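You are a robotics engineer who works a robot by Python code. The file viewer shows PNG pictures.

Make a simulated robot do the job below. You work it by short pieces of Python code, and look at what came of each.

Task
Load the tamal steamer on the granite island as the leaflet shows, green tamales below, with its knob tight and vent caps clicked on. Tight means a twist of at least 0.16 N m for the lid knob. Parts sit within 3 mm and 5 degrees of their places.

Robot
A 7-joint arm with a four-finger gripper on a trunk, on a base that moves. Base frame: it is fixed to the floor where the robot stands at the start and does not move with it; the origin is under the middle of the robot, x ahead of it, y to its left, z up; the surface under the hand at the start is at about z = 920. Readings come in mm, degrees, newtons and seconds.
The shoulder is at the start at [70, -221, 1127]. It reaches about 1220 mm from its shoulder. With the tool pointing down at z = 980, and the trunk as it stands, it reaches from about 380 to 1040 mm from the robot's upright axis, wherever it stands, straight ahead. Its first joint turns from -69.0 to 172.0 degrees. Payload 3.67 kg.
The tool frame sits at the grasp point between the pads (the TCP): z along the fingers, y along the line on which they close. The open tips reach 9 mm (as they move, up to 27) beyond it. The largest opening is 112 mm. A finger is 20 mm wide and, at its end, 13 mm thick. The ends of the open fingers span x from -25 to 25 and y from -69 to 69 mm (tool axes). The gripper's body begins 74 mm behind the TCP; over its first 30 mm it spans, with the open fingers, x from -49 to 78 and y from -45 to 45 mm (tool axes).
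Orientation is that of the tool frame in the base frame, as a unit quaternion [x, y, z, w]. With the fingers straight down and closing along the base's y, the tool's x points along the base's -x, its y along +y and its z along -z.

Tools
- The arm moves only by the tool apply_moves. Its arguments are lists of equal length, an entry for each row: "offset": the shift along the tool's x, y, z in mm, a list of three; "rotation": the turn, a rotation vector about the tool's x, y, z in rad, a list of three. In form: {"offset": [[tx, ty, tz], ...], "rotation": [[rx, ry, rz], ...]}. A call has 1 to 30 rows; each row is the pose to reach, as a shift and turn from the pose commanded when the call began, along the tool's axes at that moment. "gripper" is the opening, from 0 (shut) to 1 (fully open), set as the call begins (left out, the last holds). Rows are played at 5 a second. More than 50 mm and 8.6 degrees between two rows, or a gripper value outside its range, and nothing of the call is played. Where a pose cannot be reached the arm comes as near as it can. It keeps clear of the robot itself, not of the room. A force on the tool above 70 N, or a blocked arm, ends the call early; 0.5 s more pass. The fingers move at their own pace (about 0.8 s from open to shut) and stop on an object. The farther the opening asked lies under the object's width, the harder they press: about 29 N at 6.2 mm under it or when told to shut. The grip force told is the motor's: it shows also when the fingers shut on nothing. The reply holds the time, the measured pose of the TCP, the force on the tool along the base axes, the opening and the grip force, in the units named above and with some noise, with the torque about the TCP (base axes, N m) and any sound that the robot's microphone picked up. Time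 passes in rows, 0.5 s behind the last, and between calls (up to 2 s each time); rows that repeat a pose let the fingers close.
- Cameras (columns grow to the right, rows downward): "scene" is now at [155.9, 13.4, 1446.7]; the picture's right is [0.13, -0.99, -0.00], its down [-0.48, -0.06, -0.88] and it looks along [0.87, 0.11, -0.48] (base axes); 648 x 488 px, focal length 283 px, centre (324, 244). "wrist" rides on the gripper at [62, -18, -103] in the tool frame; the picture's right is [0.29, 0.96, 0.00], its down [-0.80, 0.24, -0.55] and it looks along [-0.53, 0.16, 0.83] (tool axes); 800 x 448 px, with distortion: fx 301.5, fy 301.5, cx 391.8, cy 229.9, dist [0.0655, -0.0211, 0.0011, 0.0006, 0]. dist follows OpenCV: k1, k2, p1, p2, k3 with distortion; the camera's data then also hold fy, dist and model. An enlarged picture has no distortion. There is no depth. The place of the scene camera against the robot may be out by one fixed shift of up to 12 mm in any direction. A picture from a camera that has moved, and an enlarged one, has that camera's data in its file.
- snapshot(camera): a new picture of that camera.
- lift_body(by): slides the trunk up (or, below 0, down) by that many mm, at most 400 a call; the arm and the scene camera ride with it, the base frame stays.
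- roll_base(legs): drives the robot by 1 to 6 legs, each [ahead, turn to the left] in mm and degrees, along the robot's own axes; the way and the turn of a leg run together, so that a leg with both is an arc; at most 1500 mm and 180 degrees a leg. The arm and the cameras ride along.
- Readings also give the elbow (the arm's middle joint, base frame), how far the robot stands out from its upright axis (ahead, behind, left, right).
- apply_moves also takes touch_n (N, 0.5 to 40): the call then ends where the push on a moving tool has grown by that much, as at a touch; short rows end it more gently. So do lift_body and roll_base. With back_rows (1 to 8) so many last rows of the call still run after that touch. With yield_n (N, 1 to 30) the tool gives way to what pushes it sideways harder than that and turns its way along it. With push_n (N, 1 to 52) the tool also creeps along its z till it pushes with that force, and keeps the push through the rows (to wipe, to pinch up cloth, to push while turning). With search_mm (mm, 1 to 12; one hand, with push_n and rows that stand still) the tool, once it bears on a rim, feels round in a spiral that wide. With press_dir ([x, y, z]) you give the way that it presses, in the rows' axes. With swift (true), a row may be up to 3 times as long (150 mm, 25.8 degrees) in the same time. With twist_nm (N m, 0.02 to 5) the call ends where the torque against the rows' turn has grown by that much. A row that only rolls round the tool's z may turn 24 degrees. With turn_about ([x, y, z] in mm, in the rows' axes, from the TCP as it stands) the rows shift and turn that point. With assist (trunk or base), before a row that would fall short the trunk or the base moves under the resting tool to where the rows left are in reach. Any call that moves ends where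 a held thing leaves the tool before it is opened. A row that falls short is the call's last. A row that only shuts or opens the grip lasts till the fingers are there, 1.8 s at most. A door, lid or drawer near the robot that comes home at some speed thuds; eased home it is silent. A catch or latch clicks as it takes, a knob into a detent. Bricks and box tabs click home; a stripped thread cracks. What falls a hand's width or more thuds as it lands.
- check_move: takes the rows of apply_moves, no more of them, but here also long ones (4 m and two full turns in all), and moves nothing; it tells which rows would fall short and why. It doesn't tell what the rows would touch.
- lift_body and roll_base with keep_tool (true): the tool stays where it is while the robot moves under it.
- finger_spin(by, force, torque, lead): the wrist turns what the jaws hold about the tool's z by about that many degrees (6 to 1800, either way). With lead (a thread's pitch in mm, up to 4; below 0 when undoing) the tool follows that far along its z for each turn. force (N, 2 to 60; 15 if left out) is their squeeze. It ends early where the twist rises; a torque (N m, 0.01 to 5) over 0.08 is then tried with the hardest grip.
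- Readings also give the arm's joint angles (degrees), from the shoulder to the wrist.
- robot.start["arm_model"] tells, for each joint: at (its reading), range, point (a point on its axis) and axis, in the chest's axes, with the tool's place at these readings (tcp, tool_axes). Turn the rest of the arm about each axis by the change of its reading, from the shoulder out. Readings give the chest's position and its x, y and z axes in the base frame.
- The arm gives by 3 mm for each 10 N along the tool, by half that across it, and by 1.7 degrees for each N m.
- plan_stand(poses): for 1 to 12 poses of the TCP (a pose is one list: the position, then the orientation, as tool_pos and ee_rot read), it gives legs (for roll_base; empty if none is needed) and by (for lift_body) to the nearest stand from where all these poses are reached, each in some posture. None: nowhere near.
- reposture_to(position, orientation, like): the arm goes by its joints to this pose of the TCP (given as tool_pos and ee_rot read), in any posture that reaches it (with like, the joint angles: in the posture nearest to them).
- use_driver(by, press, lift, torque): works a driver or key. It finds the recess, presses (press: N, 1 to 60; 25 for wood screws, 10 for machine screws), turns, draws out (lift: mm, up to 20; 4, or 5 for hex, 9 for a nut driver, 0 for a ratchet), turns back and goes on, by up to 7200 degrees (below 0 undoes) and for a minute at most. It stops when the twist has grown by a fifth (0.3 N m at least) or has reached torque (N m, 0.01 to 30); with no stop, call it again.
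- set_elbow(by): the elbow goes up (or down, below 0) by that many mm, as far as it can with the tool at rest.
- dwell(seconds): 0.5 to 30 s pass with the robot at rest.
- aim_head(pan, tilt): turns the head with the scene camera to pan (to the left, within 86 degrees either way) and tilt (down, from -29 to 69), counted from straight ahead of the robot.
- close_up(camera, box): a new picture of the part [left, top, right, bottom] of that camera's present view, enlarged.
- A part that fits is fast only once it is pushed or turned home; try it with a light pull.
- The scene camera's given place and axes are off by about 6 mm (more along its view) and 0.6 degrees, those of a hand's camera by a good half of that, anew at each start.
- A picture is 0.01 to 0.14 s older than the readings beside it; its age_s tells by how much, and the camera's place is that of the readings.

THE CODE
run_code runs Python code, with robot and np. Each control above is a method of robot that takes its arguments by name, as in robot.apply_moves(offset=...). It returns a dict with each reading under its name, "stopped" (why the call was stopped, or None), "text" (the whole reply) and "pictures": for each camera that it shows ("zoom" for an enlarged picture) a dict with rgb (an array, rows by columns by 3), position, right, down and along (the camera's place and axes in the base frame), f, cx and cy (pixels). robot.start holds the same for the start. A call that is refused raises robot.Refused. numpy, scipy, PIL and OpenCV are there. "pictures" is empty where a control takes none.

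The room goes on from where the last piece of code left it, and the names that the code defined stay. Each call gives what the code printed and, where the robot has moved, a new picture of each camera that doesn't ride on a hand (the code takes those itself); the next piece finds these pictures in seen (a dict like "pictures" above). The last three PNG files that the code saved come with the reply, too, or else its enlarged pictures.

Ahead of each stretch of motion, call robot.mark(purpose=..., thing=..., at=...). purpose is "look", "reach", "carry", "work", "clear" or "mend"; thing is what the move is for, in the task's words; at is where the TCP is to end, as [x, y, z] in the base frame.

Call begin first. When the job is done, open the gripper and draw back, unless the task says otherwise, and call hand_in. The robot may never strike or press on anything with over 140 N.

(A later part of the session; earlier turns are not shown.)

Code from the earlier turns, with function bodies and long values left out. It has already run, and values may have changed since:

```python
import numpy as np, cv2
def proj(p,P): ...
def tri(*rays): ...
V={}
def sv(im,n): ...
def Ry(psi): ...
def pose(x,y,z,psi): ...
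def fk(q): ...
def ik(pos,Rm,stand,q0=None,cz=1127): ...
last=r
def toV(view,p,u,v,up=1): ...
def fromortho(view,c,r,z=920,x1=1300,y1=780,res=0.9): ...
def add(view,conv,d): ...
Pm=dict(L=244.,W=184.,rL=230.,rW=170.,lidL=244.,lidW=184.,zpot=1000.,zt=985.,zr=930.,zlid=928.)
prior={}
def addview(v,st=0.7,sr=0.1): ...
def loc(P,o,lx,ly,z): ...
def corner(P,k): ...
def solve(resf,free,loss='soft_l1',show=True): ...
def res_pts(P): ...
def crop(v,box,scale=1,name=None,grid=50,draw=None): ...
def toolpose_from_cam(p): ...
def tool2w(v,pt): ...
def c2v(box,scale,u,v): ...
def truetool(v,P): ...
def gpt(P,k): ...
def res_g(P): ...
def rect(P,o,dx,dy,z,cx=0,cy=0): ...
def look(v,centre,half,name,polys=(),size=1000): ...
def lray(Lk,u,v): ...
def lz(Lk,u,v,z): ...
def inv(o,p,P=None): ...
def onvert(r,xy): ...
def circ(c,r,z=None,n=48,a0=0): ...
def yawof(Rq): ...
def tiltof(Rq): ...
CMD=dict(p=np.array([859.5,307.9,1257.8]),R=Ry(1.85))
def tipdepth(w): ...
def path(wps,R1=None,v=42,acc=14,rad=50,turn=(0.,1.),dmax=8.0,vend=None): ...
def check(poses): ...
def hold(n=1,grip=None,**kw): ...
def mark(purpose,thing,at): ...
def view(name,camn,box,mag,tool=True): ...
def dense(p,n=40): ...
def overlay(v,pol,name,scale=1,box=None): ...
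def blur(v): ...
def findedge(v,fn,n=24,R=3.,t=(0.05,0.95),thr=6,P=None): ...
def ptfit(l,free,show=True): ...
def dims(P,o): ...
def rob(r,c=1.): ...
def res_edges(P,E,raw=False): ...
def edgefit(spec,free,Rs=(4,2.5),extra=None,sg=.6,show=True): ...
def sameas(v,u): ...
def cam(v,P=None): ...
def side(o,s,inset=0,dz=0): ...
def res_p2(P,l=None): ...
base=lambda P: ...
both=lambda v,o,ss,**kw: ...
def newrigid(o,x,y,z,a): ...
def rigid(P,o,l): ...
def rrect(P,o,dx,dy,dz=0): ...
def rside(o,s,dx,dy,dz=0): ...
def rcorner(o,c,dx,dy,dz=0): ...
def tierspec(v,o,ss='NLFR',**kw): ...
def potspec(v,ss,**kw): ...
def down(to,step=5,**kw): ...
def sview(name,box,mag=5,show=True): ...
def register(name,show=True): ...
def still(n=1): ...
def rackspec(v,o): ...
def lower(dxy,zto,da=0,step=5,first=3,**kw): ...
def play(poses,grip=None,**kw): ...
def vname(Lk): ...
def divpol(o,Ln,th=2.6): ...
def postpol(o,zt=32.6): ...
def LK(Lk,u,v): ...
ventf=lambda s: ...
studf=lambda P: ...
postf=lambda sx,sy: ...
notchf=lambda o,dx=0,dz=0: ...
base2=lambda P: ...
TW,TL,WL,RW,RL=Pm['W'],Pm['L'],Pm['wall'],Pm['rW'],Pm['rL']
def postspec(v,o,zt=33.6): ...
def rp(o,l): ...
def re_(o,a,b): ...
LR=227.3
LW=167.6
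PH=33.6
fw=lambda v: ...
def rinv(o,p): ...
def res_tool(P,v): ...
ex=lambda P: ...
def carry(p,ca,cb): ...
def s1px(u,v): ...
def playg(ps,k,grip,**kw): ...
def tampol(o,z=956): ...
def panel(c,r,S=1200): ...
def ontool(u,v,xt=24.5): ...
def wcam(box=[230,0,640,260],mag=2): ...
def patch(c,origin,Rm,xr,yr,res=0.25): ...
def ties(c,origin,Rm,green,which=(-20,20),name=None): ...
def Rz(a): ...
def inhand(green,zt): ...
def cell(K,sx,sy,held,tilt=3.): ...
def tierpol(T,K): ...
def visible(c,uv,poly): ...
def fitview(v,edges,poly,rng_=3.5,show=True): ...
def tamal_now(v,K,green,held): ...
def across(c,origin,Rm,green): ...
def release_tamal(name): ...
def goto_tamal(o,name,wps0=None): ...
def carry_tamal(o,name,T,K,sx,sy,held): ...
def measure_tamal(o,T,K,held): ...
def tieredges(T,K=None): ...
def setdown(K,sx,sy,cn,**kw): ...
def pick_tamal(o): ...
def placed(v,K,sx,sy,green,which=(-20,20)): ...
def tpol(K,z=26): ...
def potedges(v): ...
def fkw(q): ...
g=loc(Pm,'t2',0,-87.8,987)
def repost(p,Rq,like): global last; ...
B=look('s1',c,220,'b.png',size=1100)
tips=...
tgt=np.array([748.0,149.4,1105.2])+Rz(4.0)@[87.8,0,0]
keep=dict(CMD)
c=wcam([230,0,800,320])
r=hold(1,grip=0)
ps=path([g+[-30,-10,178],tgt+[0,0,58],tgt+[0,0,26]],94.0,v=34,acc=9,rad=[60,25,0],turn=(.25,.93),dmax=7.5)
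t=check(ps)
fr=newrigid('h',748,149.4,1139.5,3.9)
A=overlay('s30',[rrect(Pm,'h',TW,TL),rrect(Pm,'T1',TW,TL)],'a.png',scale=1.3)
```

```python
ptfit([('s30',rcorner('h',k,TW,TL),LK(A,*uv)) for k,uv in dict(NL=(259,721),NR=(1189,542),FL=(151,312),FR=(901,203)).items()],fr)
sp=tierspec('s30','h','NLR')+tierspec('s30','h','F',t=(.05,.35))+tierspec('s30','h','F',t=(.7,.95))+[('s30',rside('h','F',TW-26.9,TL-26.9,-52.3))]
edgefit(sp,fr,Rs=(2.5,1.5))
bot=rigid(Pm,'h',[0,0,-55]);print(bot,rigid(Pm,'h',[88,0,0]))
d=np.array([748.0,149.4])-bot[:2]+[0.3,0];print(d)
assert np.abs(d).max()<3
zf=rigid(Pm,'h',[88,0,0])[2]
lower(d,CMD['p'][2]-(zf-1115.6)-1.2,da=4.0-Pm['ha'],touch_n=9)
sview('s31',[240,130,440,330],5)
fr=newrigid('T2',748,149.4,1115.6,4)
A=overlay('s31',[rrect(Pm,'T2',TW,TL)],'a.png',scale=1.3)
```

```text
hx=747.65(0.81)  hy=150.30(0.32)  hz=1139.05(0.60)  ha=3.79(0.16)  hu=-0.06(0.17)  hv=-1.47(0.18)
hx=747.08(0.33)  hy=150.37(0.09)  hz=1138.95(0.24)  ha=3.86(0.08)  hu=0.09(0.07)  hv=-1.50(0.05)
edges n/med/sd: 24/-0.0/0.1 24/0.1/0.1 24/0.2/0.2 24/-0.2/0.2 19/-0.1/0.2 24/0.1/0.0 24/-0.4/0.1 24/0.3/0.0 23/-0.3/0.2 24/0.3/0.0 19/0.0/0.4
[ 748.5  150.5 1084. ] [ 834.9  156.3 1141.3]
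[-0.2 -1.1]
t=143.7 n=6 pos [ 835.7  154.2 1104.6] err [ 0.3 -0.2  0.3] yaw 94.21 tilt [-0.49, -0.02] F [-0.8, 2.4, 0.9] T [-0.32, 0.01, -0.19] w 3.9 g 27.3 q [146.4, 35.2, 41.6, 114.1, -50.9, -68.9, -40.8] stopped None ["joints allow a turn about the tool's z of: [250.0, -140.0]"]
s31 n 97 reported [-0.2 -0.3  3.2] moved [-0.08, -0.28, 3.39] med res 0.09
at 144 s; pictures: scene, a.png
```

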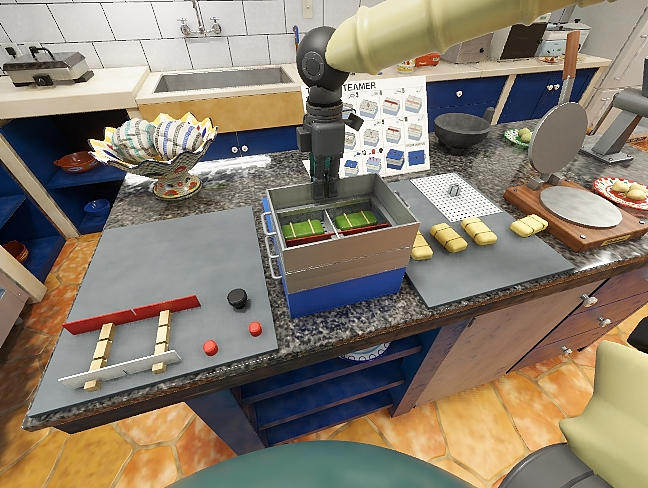

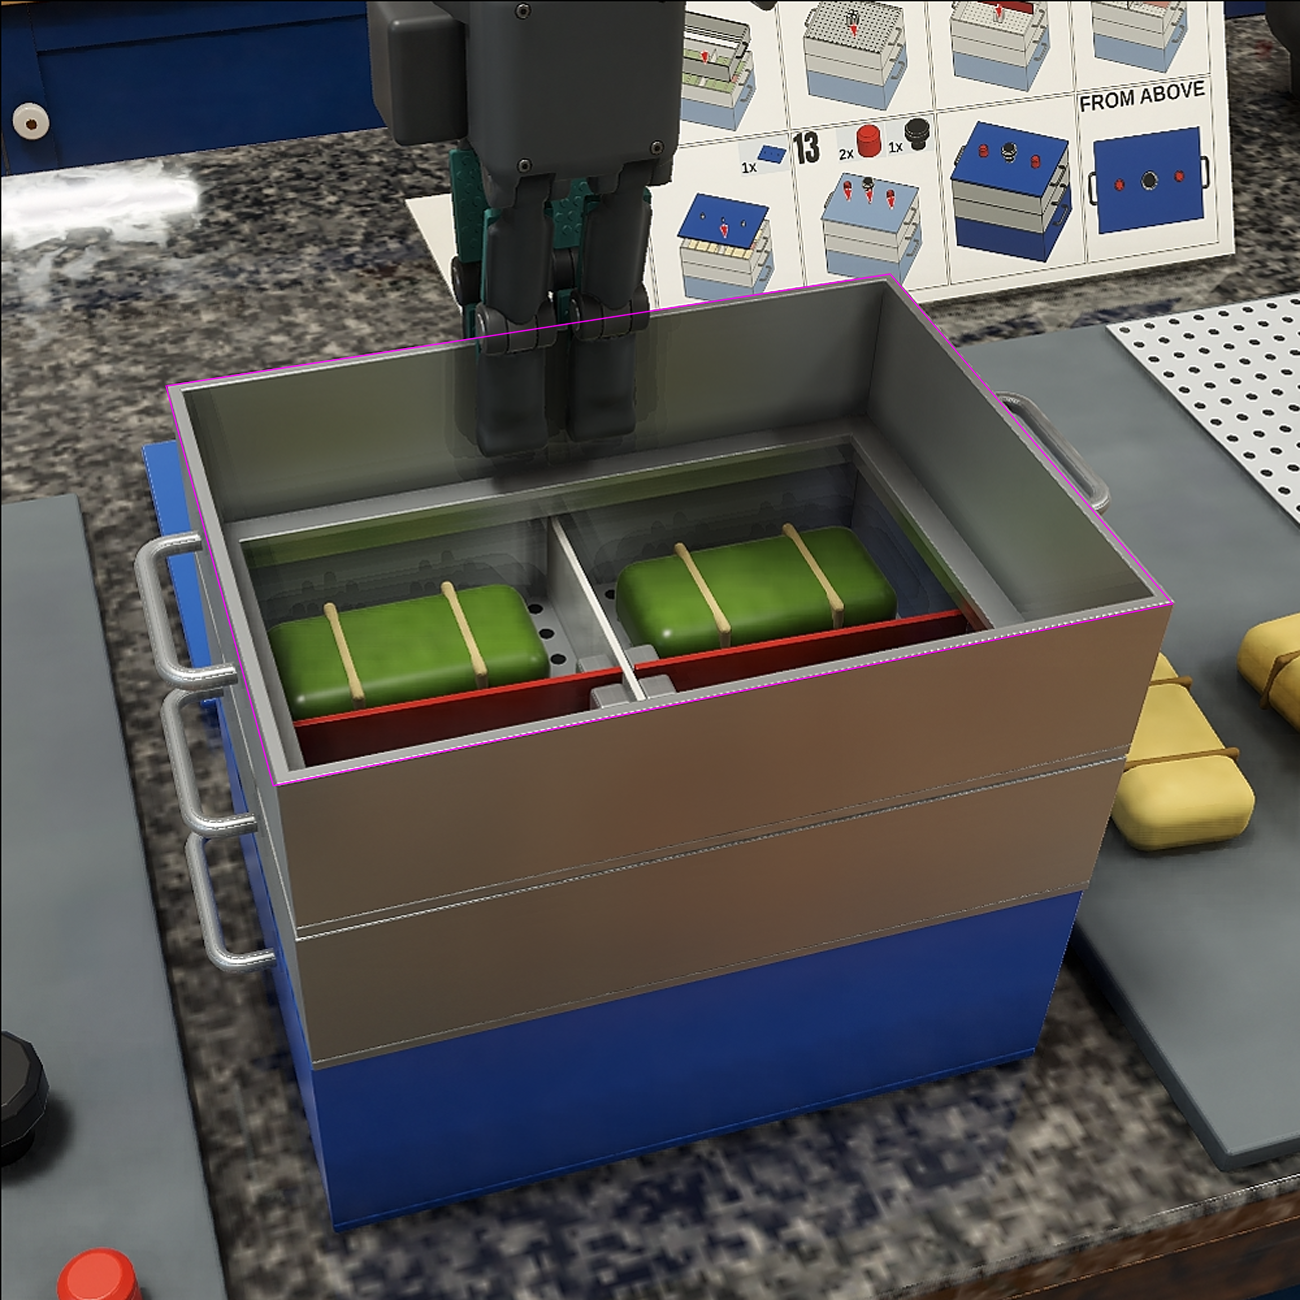

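```python
sp=tierspec('s31','T2','NLR')+tierspec('s31','T2','F',t=(.05,.35))+tierspec('s31','T2','F',t=(.7,.95))+[('s31',rside('T2','F',TW-26.9,TL-26.9,-52.3))]
edgefit(sp,fr,Rs=(2,1.5))
p0=CMD['p'].copy()
mark('clear','second steamer tier',p0+[0,0,70])
hold(1,grip=52)
g=loc(Pm,'r2',0,0,966)
mark('reach','second perforated rack',g)
ps=path([p0+[0,0,72],g+[0,0,170],g+[0,0,55]],Pm['r2a'],rad=[28,80,0],turn=(.13,.9),v=44)
t=check(ps);assert t.startswith('every'),t
play(ps);print(last['elbow'])
view('w32','wrist',[150,0,700,330],2)
newrigid('k2',Pm['r2x'],Pm['r2y'],Pm['zr'],Pm['r2a']+90)
A=overlay('w32',[rrect(Pm,'k2',RW,RL)]+postpol('k2',33.2),'a.png',scale=1.3);
```

```text
T2x=747.90(0.33)  T2y=148.77(0.09)  T2z=1115.79(0.26)  T2a=4.13(0.08)  T2u=-0.01(0.08)  T2v=0.05(0.05)
edges n/med/sd: 24/-0.1/0.1 22/0.2/0.1 24/0.1/0.2 24/-0.2/0.1 23/-0.1/0.4 24/0.1/0.0 24/-0.4/0.2 24/0.3/0.0 24/-0.2/0.1 24/0.2/0.0 19/0.1/0.1
t=144.7 n=1 pos [ 836.3  154.3 1103.5] err [ 0.9 -0.1 -0.8] yaw 94.13 tilt [0.08, 0.08] F [-0.1, -0.3, 0.2] T [0.04, 0.01, -0.01] w 51.5 g 0.1 q [146.6, 35.1, 41.4, 114.4, -51.3, -68.4, -40.5] stopped None ['mean force: [-0.15, 0.22, 0.58]', "joints allow a turn about the tool's z of: [250.0, -140.0]"]
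t=149.2 n=20 pos [ 967.8 -281.4 1019.9] err [ 0.8 -0.6 -1.1] yaw 4.01 tilt [0.0, 0.0] F [0.7, 0.0, 0.6] T [0.0, -0.01, 0.04] w 51.5 g 0.1 q [144.8, 48.9, 13.4, 84.1, -51.8, -69.0, 2.4] stopped None ["joints allow a turn about the tool's z of: [240.0, -180.0]"]
[510.7, -300.6, 1396.8]
at 149 s; pictures: scene, a.png
```

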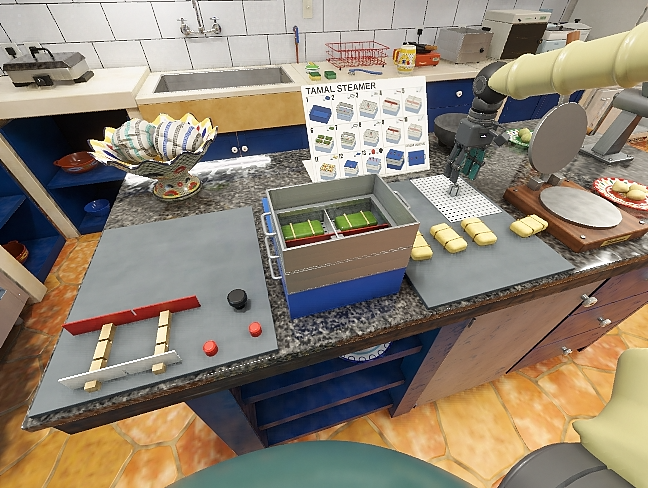

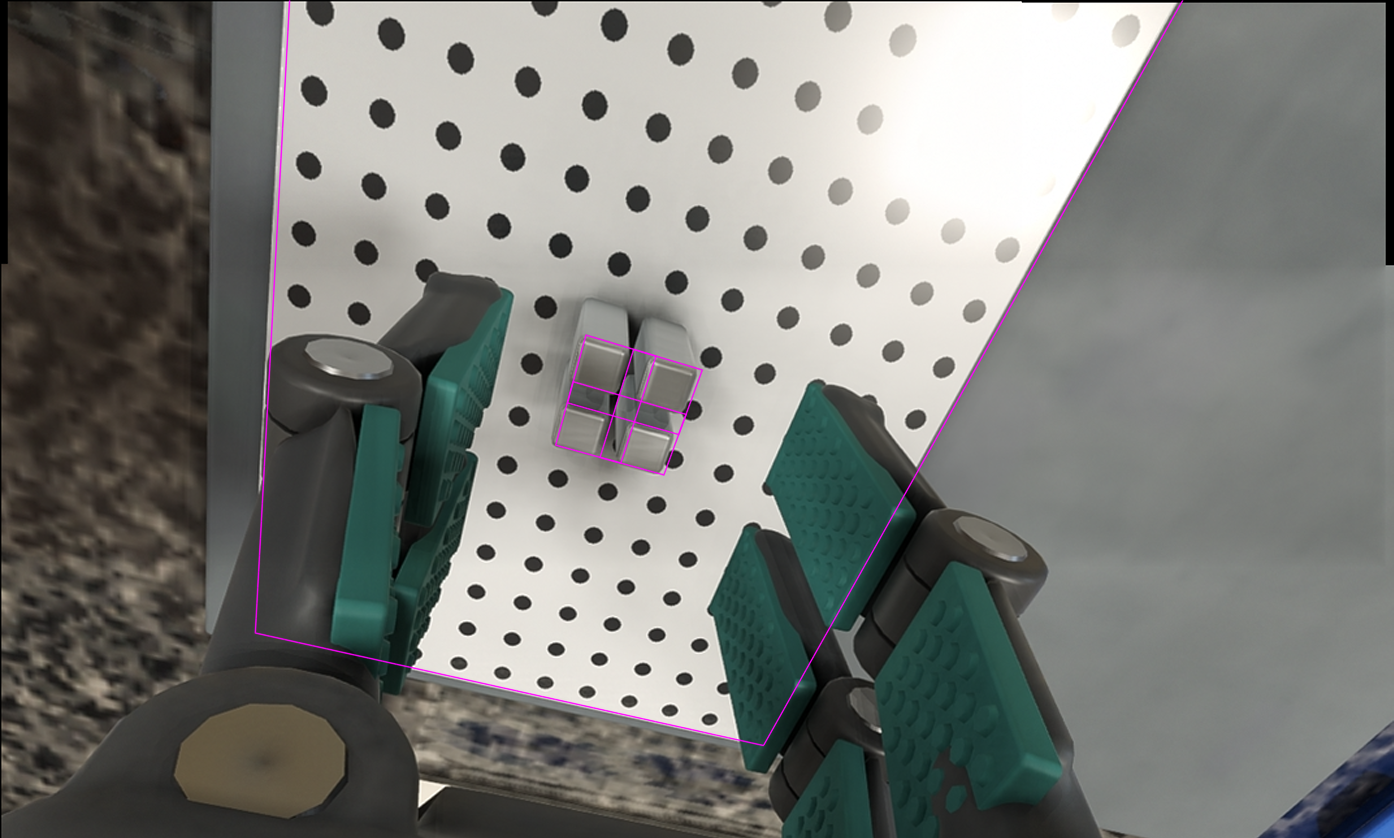

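```python
r=play(path([g],v=25,acc=10,vend=7));z1=r['tool_pos'][2]
r=hold(1,grip=0);assert 23<r['width']<28
zheld=np.mean([z1,r['tool_pos'][2],966.])-Pm['zr']
tgt=np.array([Pm['T2x'],Pm['T2y'],1099.4])
mark('carry','second perforated rack',tgt)
ps=path([g+[-15,20,222],tgt+[0,0,90],tgt+[0,0,59]],Pm['T2a']+90,v=38,acc=10,rad=[70,25,0],turn=(.25,.92),dmax=7.5)
for p,Rq in ps:
    cs=np.array([p+Rq.apply([a,b,36]) for a,b in[(115,85),(115,-85),(-115,85),(-115,-85)]])
    assert cs[:,1].max()<0 or cs[0,2]>1121,(p,cs)
t=check(ps);assert t.startswith('every'),t
play(ps);print(last['elbow'],zheld)
sview('s33',[235,120,445,330])
view('w33','wrist',[0,0,800,448],2)
fr=newrigid('h',tgt[0],tgt[1],CMD['p'][2]-zheld,Pm['T2a'])
pol=[rrect(Pm,'h',RW,RL),rrect(Pm,'T2',TW,TL),rrect(Pm,'T2',TW-2*WL,TL-2*WL)]
A=overlay('s33',pol,'a.png',scale=1.3);overlay('w33',pol,'b.png');
```

```text
t=150.9 n=6 pos [ 967.  -281.1  965.5] err [-0.  -0.3 -0.5] yaw 4.01 tilt [0.0, 0.0] F [0.8, -0.5, 0.0] T [0.0, 0.01, -0.02] w 51.5 g 0.0 q [141.0, 49.6, 13.3, 85.0, -53.0, -64.5, 3.1] stopped None ["joints allow a turn about the tool's z of: [240.0, -180.0]"]
t=152.2 n=1 pos [ 966.6 -281.3  965.9] err [-0.4 -0.5 -0.1] yaw 4.01 tilt [0.0, 0.0] F [-0.5, 0.1, 0.4] T [-0.05, -0.08, 0.02] w 25.8 g 28.7 q [141.1, 49.6, 13.2, 85.1, -53.0, -64.6, 3.1] stopped None ['mean force: [-0.04, 0.06, 0.24]', "joints allow a turn about the tool's z of: [240.0, -180.0]"]
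t=157.4 n=24 pos [ 748.3  148.7 1159.2] err [ 0.4 -0.1  0.8] yaw 94.05 tilt [-0.17, 0.16] F [0.9, -0.3, -1.7] T [0.0, -0.02, 0.02] w 25.8 g 29.6 q [156.3, 39.2, 42.5, 122.5, -46.8, -72.5, -37.5] stopped None ["joints allow a turn about the tool's z of: [230.0, -150.0]"]
[470.9, -224.7, 1504.6] 31.871204606398123
s33 n 86 reported [ 0.3 -0.6  2.2] moved [0.24, -0.46, 2.32] med res 0.09
at 157 s; pictures: scene, a.png, b.png
```

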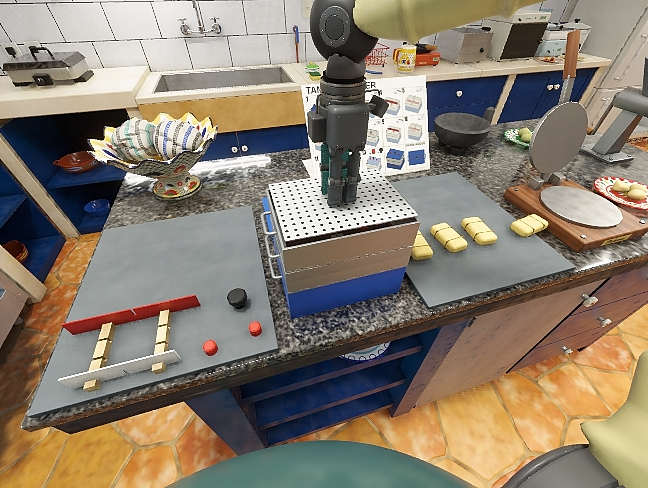

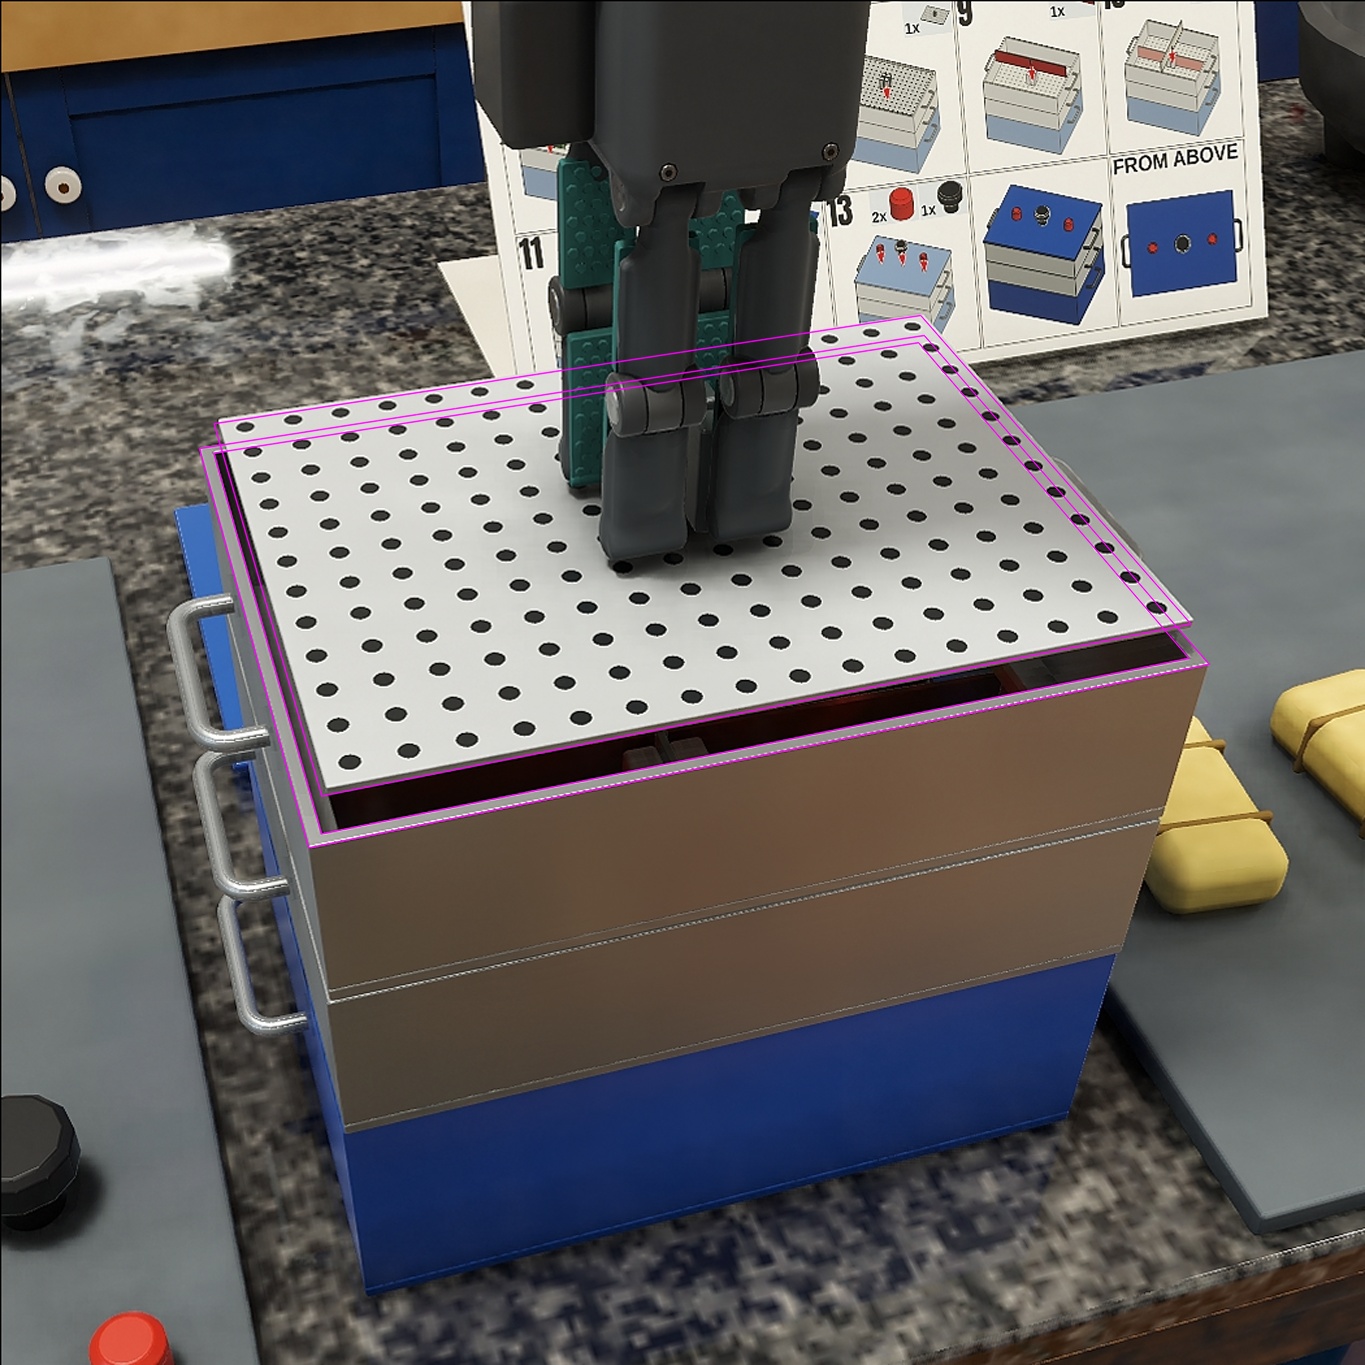

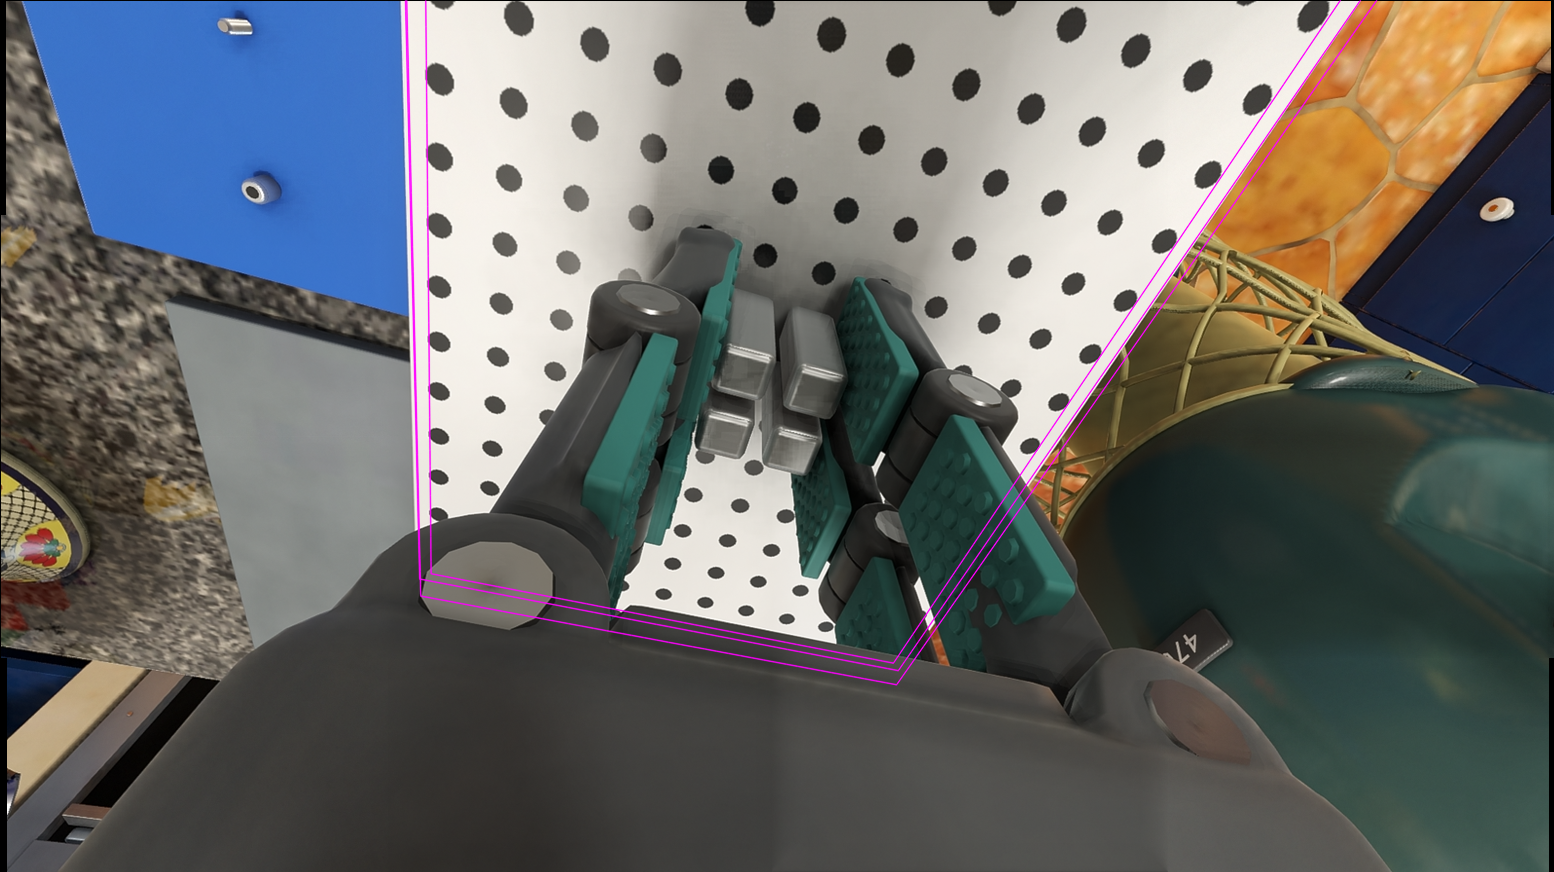

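```python
prior['hz']=(1127.0,0.8)
ptfit([('s33',rcorner('h',k,RW,RL),LK(A,*uv)) for k,uv in dict(NL=(328,789),NR=(1192,620),FL=(219,420),FR=(921,316)).items()],fr)
edgefit([('s33',rside('h',s,RW,RL)) for s in 'NLR']+[('s33',rside('h','F',RW,RL),dict(t=(.05,.4))),('s33',rside('h','F',RW,RL),dict(t=(.87,.97),n=6))],fr,Rs=(2,1.5))
newrigid('q',Pm['T2x'],Pm['T2y'],Pm['T2z'],Pm['T2a'])
edgefit(tierspec('s33','q','N')+[('s33',rside('q','L',TW,TL))],['qx','qy','qa'],Rs=(2,))
print(toolpose_from_cam(V['w33'])[0],last['tool_pos'],CMD['p'])
```

```text
hx=749.58(0.83)  hy=147.23(0.33)  hz=1126.18(0.62)  ha=4.28(0.16)  hu=0.35(0.18)  hv=0.21(0.19)
hx=748.67(0.50)  hy=147.57(0.12)  hz=1127.28(0.34)  ha=4.16(0.11)  hu=0.27(0.11)  hv=0.18(0.09)
edges n/med/sd: 24/0.0/0.0 24/-0.0/0.1 23/-0.0/0.1 23/-0.0/0.1 5/0.0/0.1
qx=748.01(0.12)  qy=148.58(0.12)  qa=4.14(0.09)
edges n/med/sd: 24/-0.1/0.1 24/0.2/0.1 24/-0.0/0.2
[ 749.8  147.7 1158. ] [748.3, 148.7, 1159.2] [ 747.9  148.8 1158.4]
at 157 s; pictures: none, as the robot has not moved
```

```python
r=lower([-0.7,0.8],1096.3,first=2,touch_n=5)
sview('s34',[240,130,440,330])
fr=newrigid('K2',748,148.7,Pm['T2z']-49.6,4.13)
overlay('s34',[rrect(Pm,'K2',RW,RL),rrect(Pm,'T2',TW,TL)],'a.png',scale=1.2);
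```

```text
t=161.0 n=14 pos [ 746.7  150.6 1098.8] err [-0.5  1.   2.5] yaw 94.13 tilt [-0.16, -0.01] F [-0.1, 0.6, -0.6] T [0.06, -0.05, -0.04] w 25.8 g 29.0 q [152.7, 38.7, 40.2, 126.1, -51.7, -66.4, -34.5] stopped stopped in row 14: the force on the tool changed by as much as was asked; the commanded pose now lies on the row's line, as far along as the tool got ["joints allow a turn about the tool's z of: [250.0, -150.0]", "stopped in row 14: the force on the tool changed by as much as was asked; the commanded pose now lies on the row's line, as far along as the tool got"]
s34 n 85 reported [ 0.  -0.3  4. ] moved [-0.01, -0.31, 4.16] med res 0.10
at 161 s; pictures: scene, a.png
```

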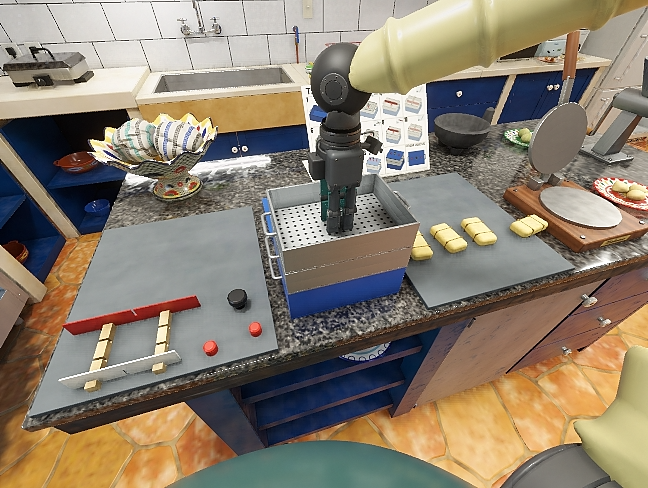

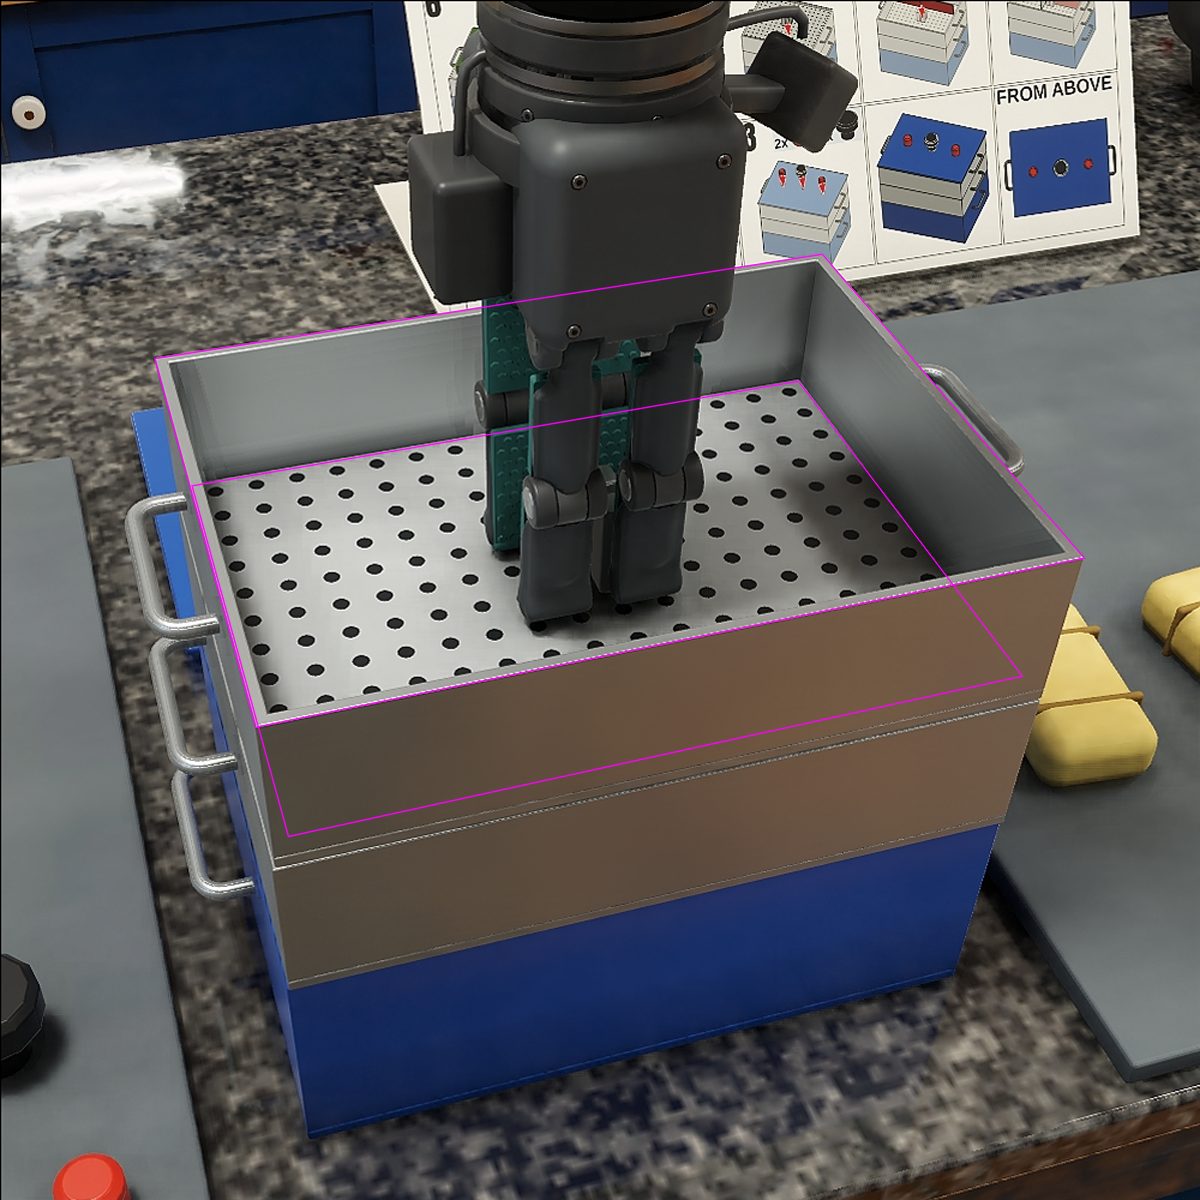

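```python
p0=CMD['p'].copy()
mark('clear','second perforated rack',p0+[0,0,70])
hold(1,grip=40)
Pm['red2a']=3.95
g=loc(Pm,'red2',0,44,975.7)
mark('reach','second red divider',g)
ps=path([p0+[0,0,80],g+[0,0,185],g+[0,0,45]],93.95,rad=[28,90,0],v=44)
t=check(ps);assert t.startswith('every'),t
play(ps);print(last['elbow'])
view('w35','wrist',[200,0,650,300],2.5)
A=overlay('w35',divpol('red2',LR)+divpol('wh1',LW),'a.png')
sview('s35',[250,160,430,320],5.9)
B=look('s35',rigid(Pm,'K2',[0,0,25]),35,'b.png',polys=postpol('K2',PH))
```

```text
t=161.9 n=1 pos [ 746.9  150.3 1098.5] err [-0.3  0.7 -0.3] yaw 94.13 tilt [-0.16, -0.01] F [0.3, 0.0, 0.0] T [-0.01, 0.04, -0.01] w 39.8 g 0.0 q [152.7, 38.7, 40.2, 126.1, -51.8, -66.4, -34.5] stopped None ['mean force: [-0.02, 0.05, -0.15]', "joints allow a turn about the tool's z of: [250.0, -150.0]"]
t=165.9 n=18 pos [ 701.4  597.  1021.1] err [-0.7  1.   0.4] yaw 94.13 tilt [-0.16, -0.01] F [-0.6, 0.1, 0.2] T [0.03, -0.03, 0.01] w 39.8 g 0.1 q [140.8, -10.2, 57.2, 102.2, -35.0, -52.6, -16.0] stopped None ["joints allow a turn about the tool's z of: [20.0, -180.0]"]
[602.3, 209.9, 1510.9]
s35 n 61 reported [0.3 0.1 3.8] moved [-0.05, 0.34, 3.88] med res 0.08
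at 166 s; pictures: scene, a.png, b.png
```

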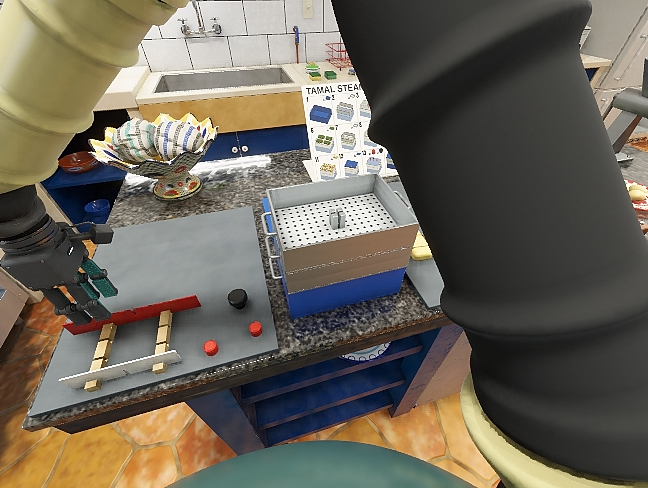

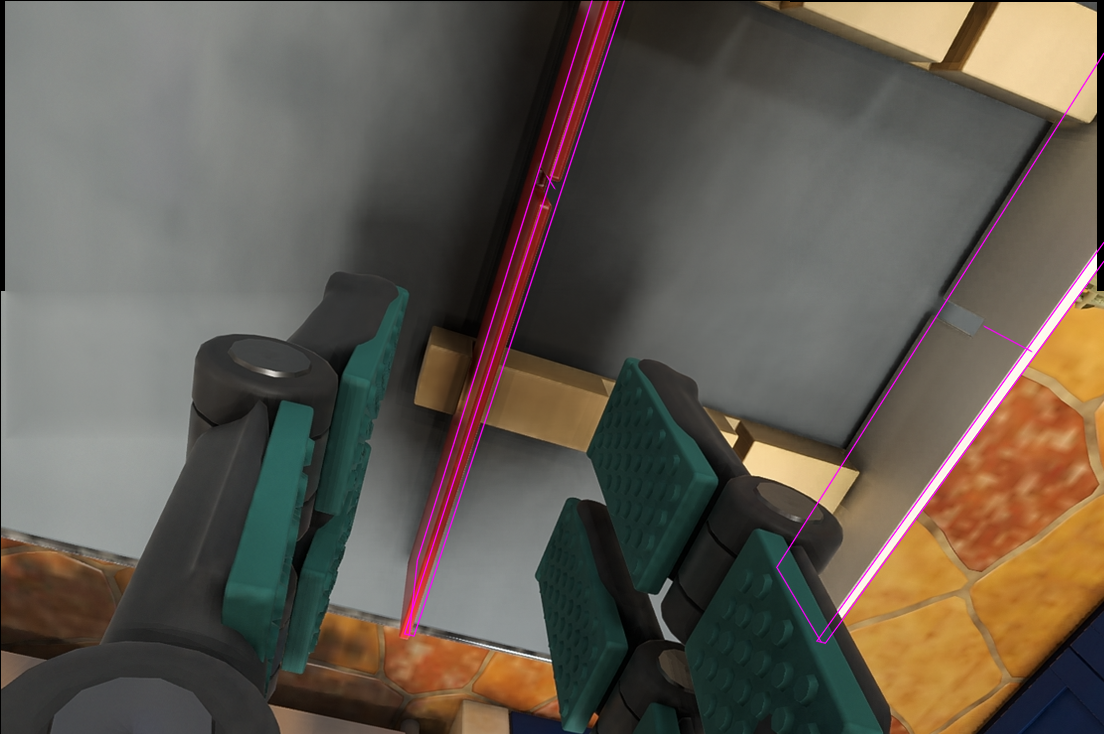

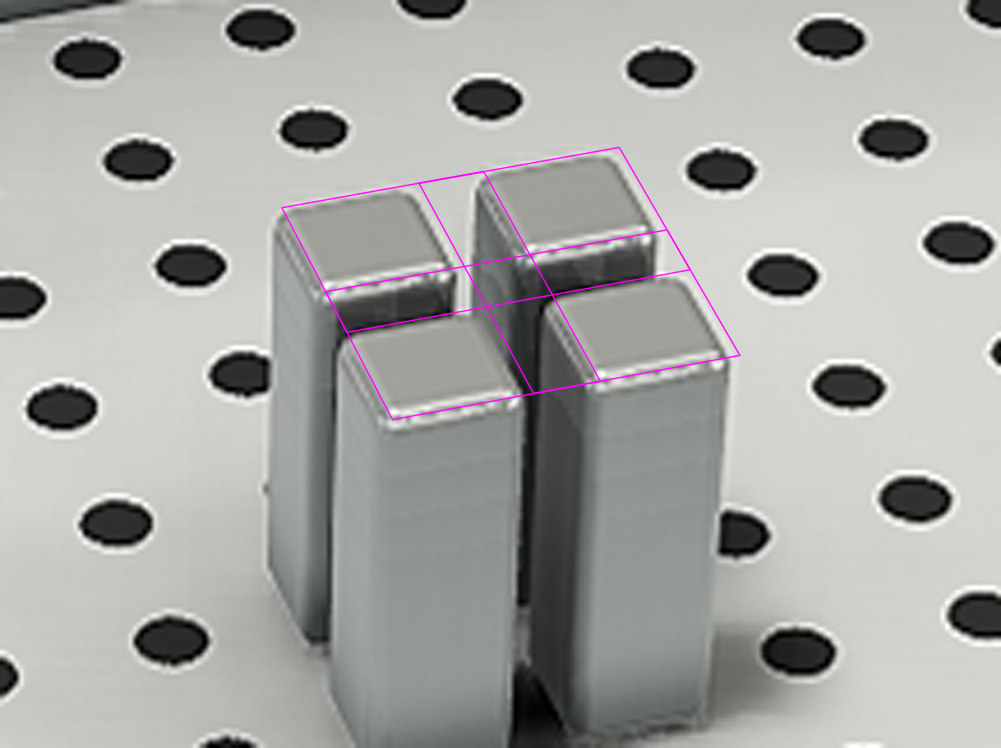

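```python
ptfit([('s35',rp('K2',[sx*7.36,sy*7.36,PH]),LK(B,*uv)) for (sx,sy),uv in {(1,1):(363,236),(1,-1):(567,201),(-1,1):(430,364),(-1,-1):(637,327)}.items()],['K2x','K2y'])
g=g+[0.8,-0.5,0]
r=play(path([g],v=22,acc=9,vend=7),grip=14)
r=hold(1,grip=0);assert 2<r['width']<4
tgt=rigid(Pm,'K2',[0,43.8,42.2])
mark('carry','second red divider',tgt)
ps=path([g+[0,0,210],tgt+[0,0,80],tgt+[0,0,56]],Pm['K2a']+90,v=42,acc=11,rad=[90,22,0])
for p,Rq in ps: assert p[1]-158>300 or p[2]-44>1119,p
t=check(ps);assert t.startswith('every'),t
play(ps)
view('w36','wrist',[200,0,650,300],3.5)
sview('s36',[250,150,430,295],5.9)
A=overlay('s36',[],'a.png',scale=1.4,box=[50,60,1050,620])
B=overlay('w36',[],'b.png',scale=3,box=[620,80,960,420])
overlay('w36',postpol('K2',PH)+[rrect(Pm,'T2',TW,TL)],'c.png');
```

```text
K2x=747.99(0.33)  K2y=149.32(0.22)
t=167.2 n=5 pos [703.3 594.6 975.1] err [ 0.4 -0.9 -0.6] yaw 94.13 tilt [-0.16, -0.01] F [-0.3, 0.2, 0.8] T [-0.03, 0.02, 0.04] w 13.6 g 0.1 q [138.9, -12.4, 54.7, 103.3, -36.3, -48.1, -15.1] stopped None ["joints allow a turn about the tool's z of: [10.0, -180.0]"]
t=167.8 n=1 pos [703.4 594.6 974.9] err [ 0.5 -0.9 -0.8] yaw 94.05 tilt [-0.24, -0.09] F [-0.9, 0.1, -0.3] T [-0.01, 0.03, -0.02] w 2.9 g 25.6 q [138.9, -12.4, 54.7, 103.3, -36.3, -48.2, -15.1] stopped None ['mean force: [-0.61, 0.13, 0.44]', "joints allow a turn about the tool's z of: [10.0, -180.0]"]
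t=172.2 n=19 pos [ 746.5  193.  1164.1] err [ 1.7 -0.  -0.3] yaw 94.13 tilt [-0.16, -0.01] F [0.0, -0.2, -0.3] T [0.04, -0.01, -0.01] w 2.9 g 25.6 q [154.6, 35.0, 45.7, 121.6, -44.9, -70.9, -34.5] stopped None ["joints allow a turn about the tool's z of: [230.0, -150.0]"]
s36 n 57 reported [ 0.  -0.2  3.3] moved [0.29, -0.32, 3.23] med res 0.11
at 172 s; pictures: scene, a.png, b.png, c.png
```

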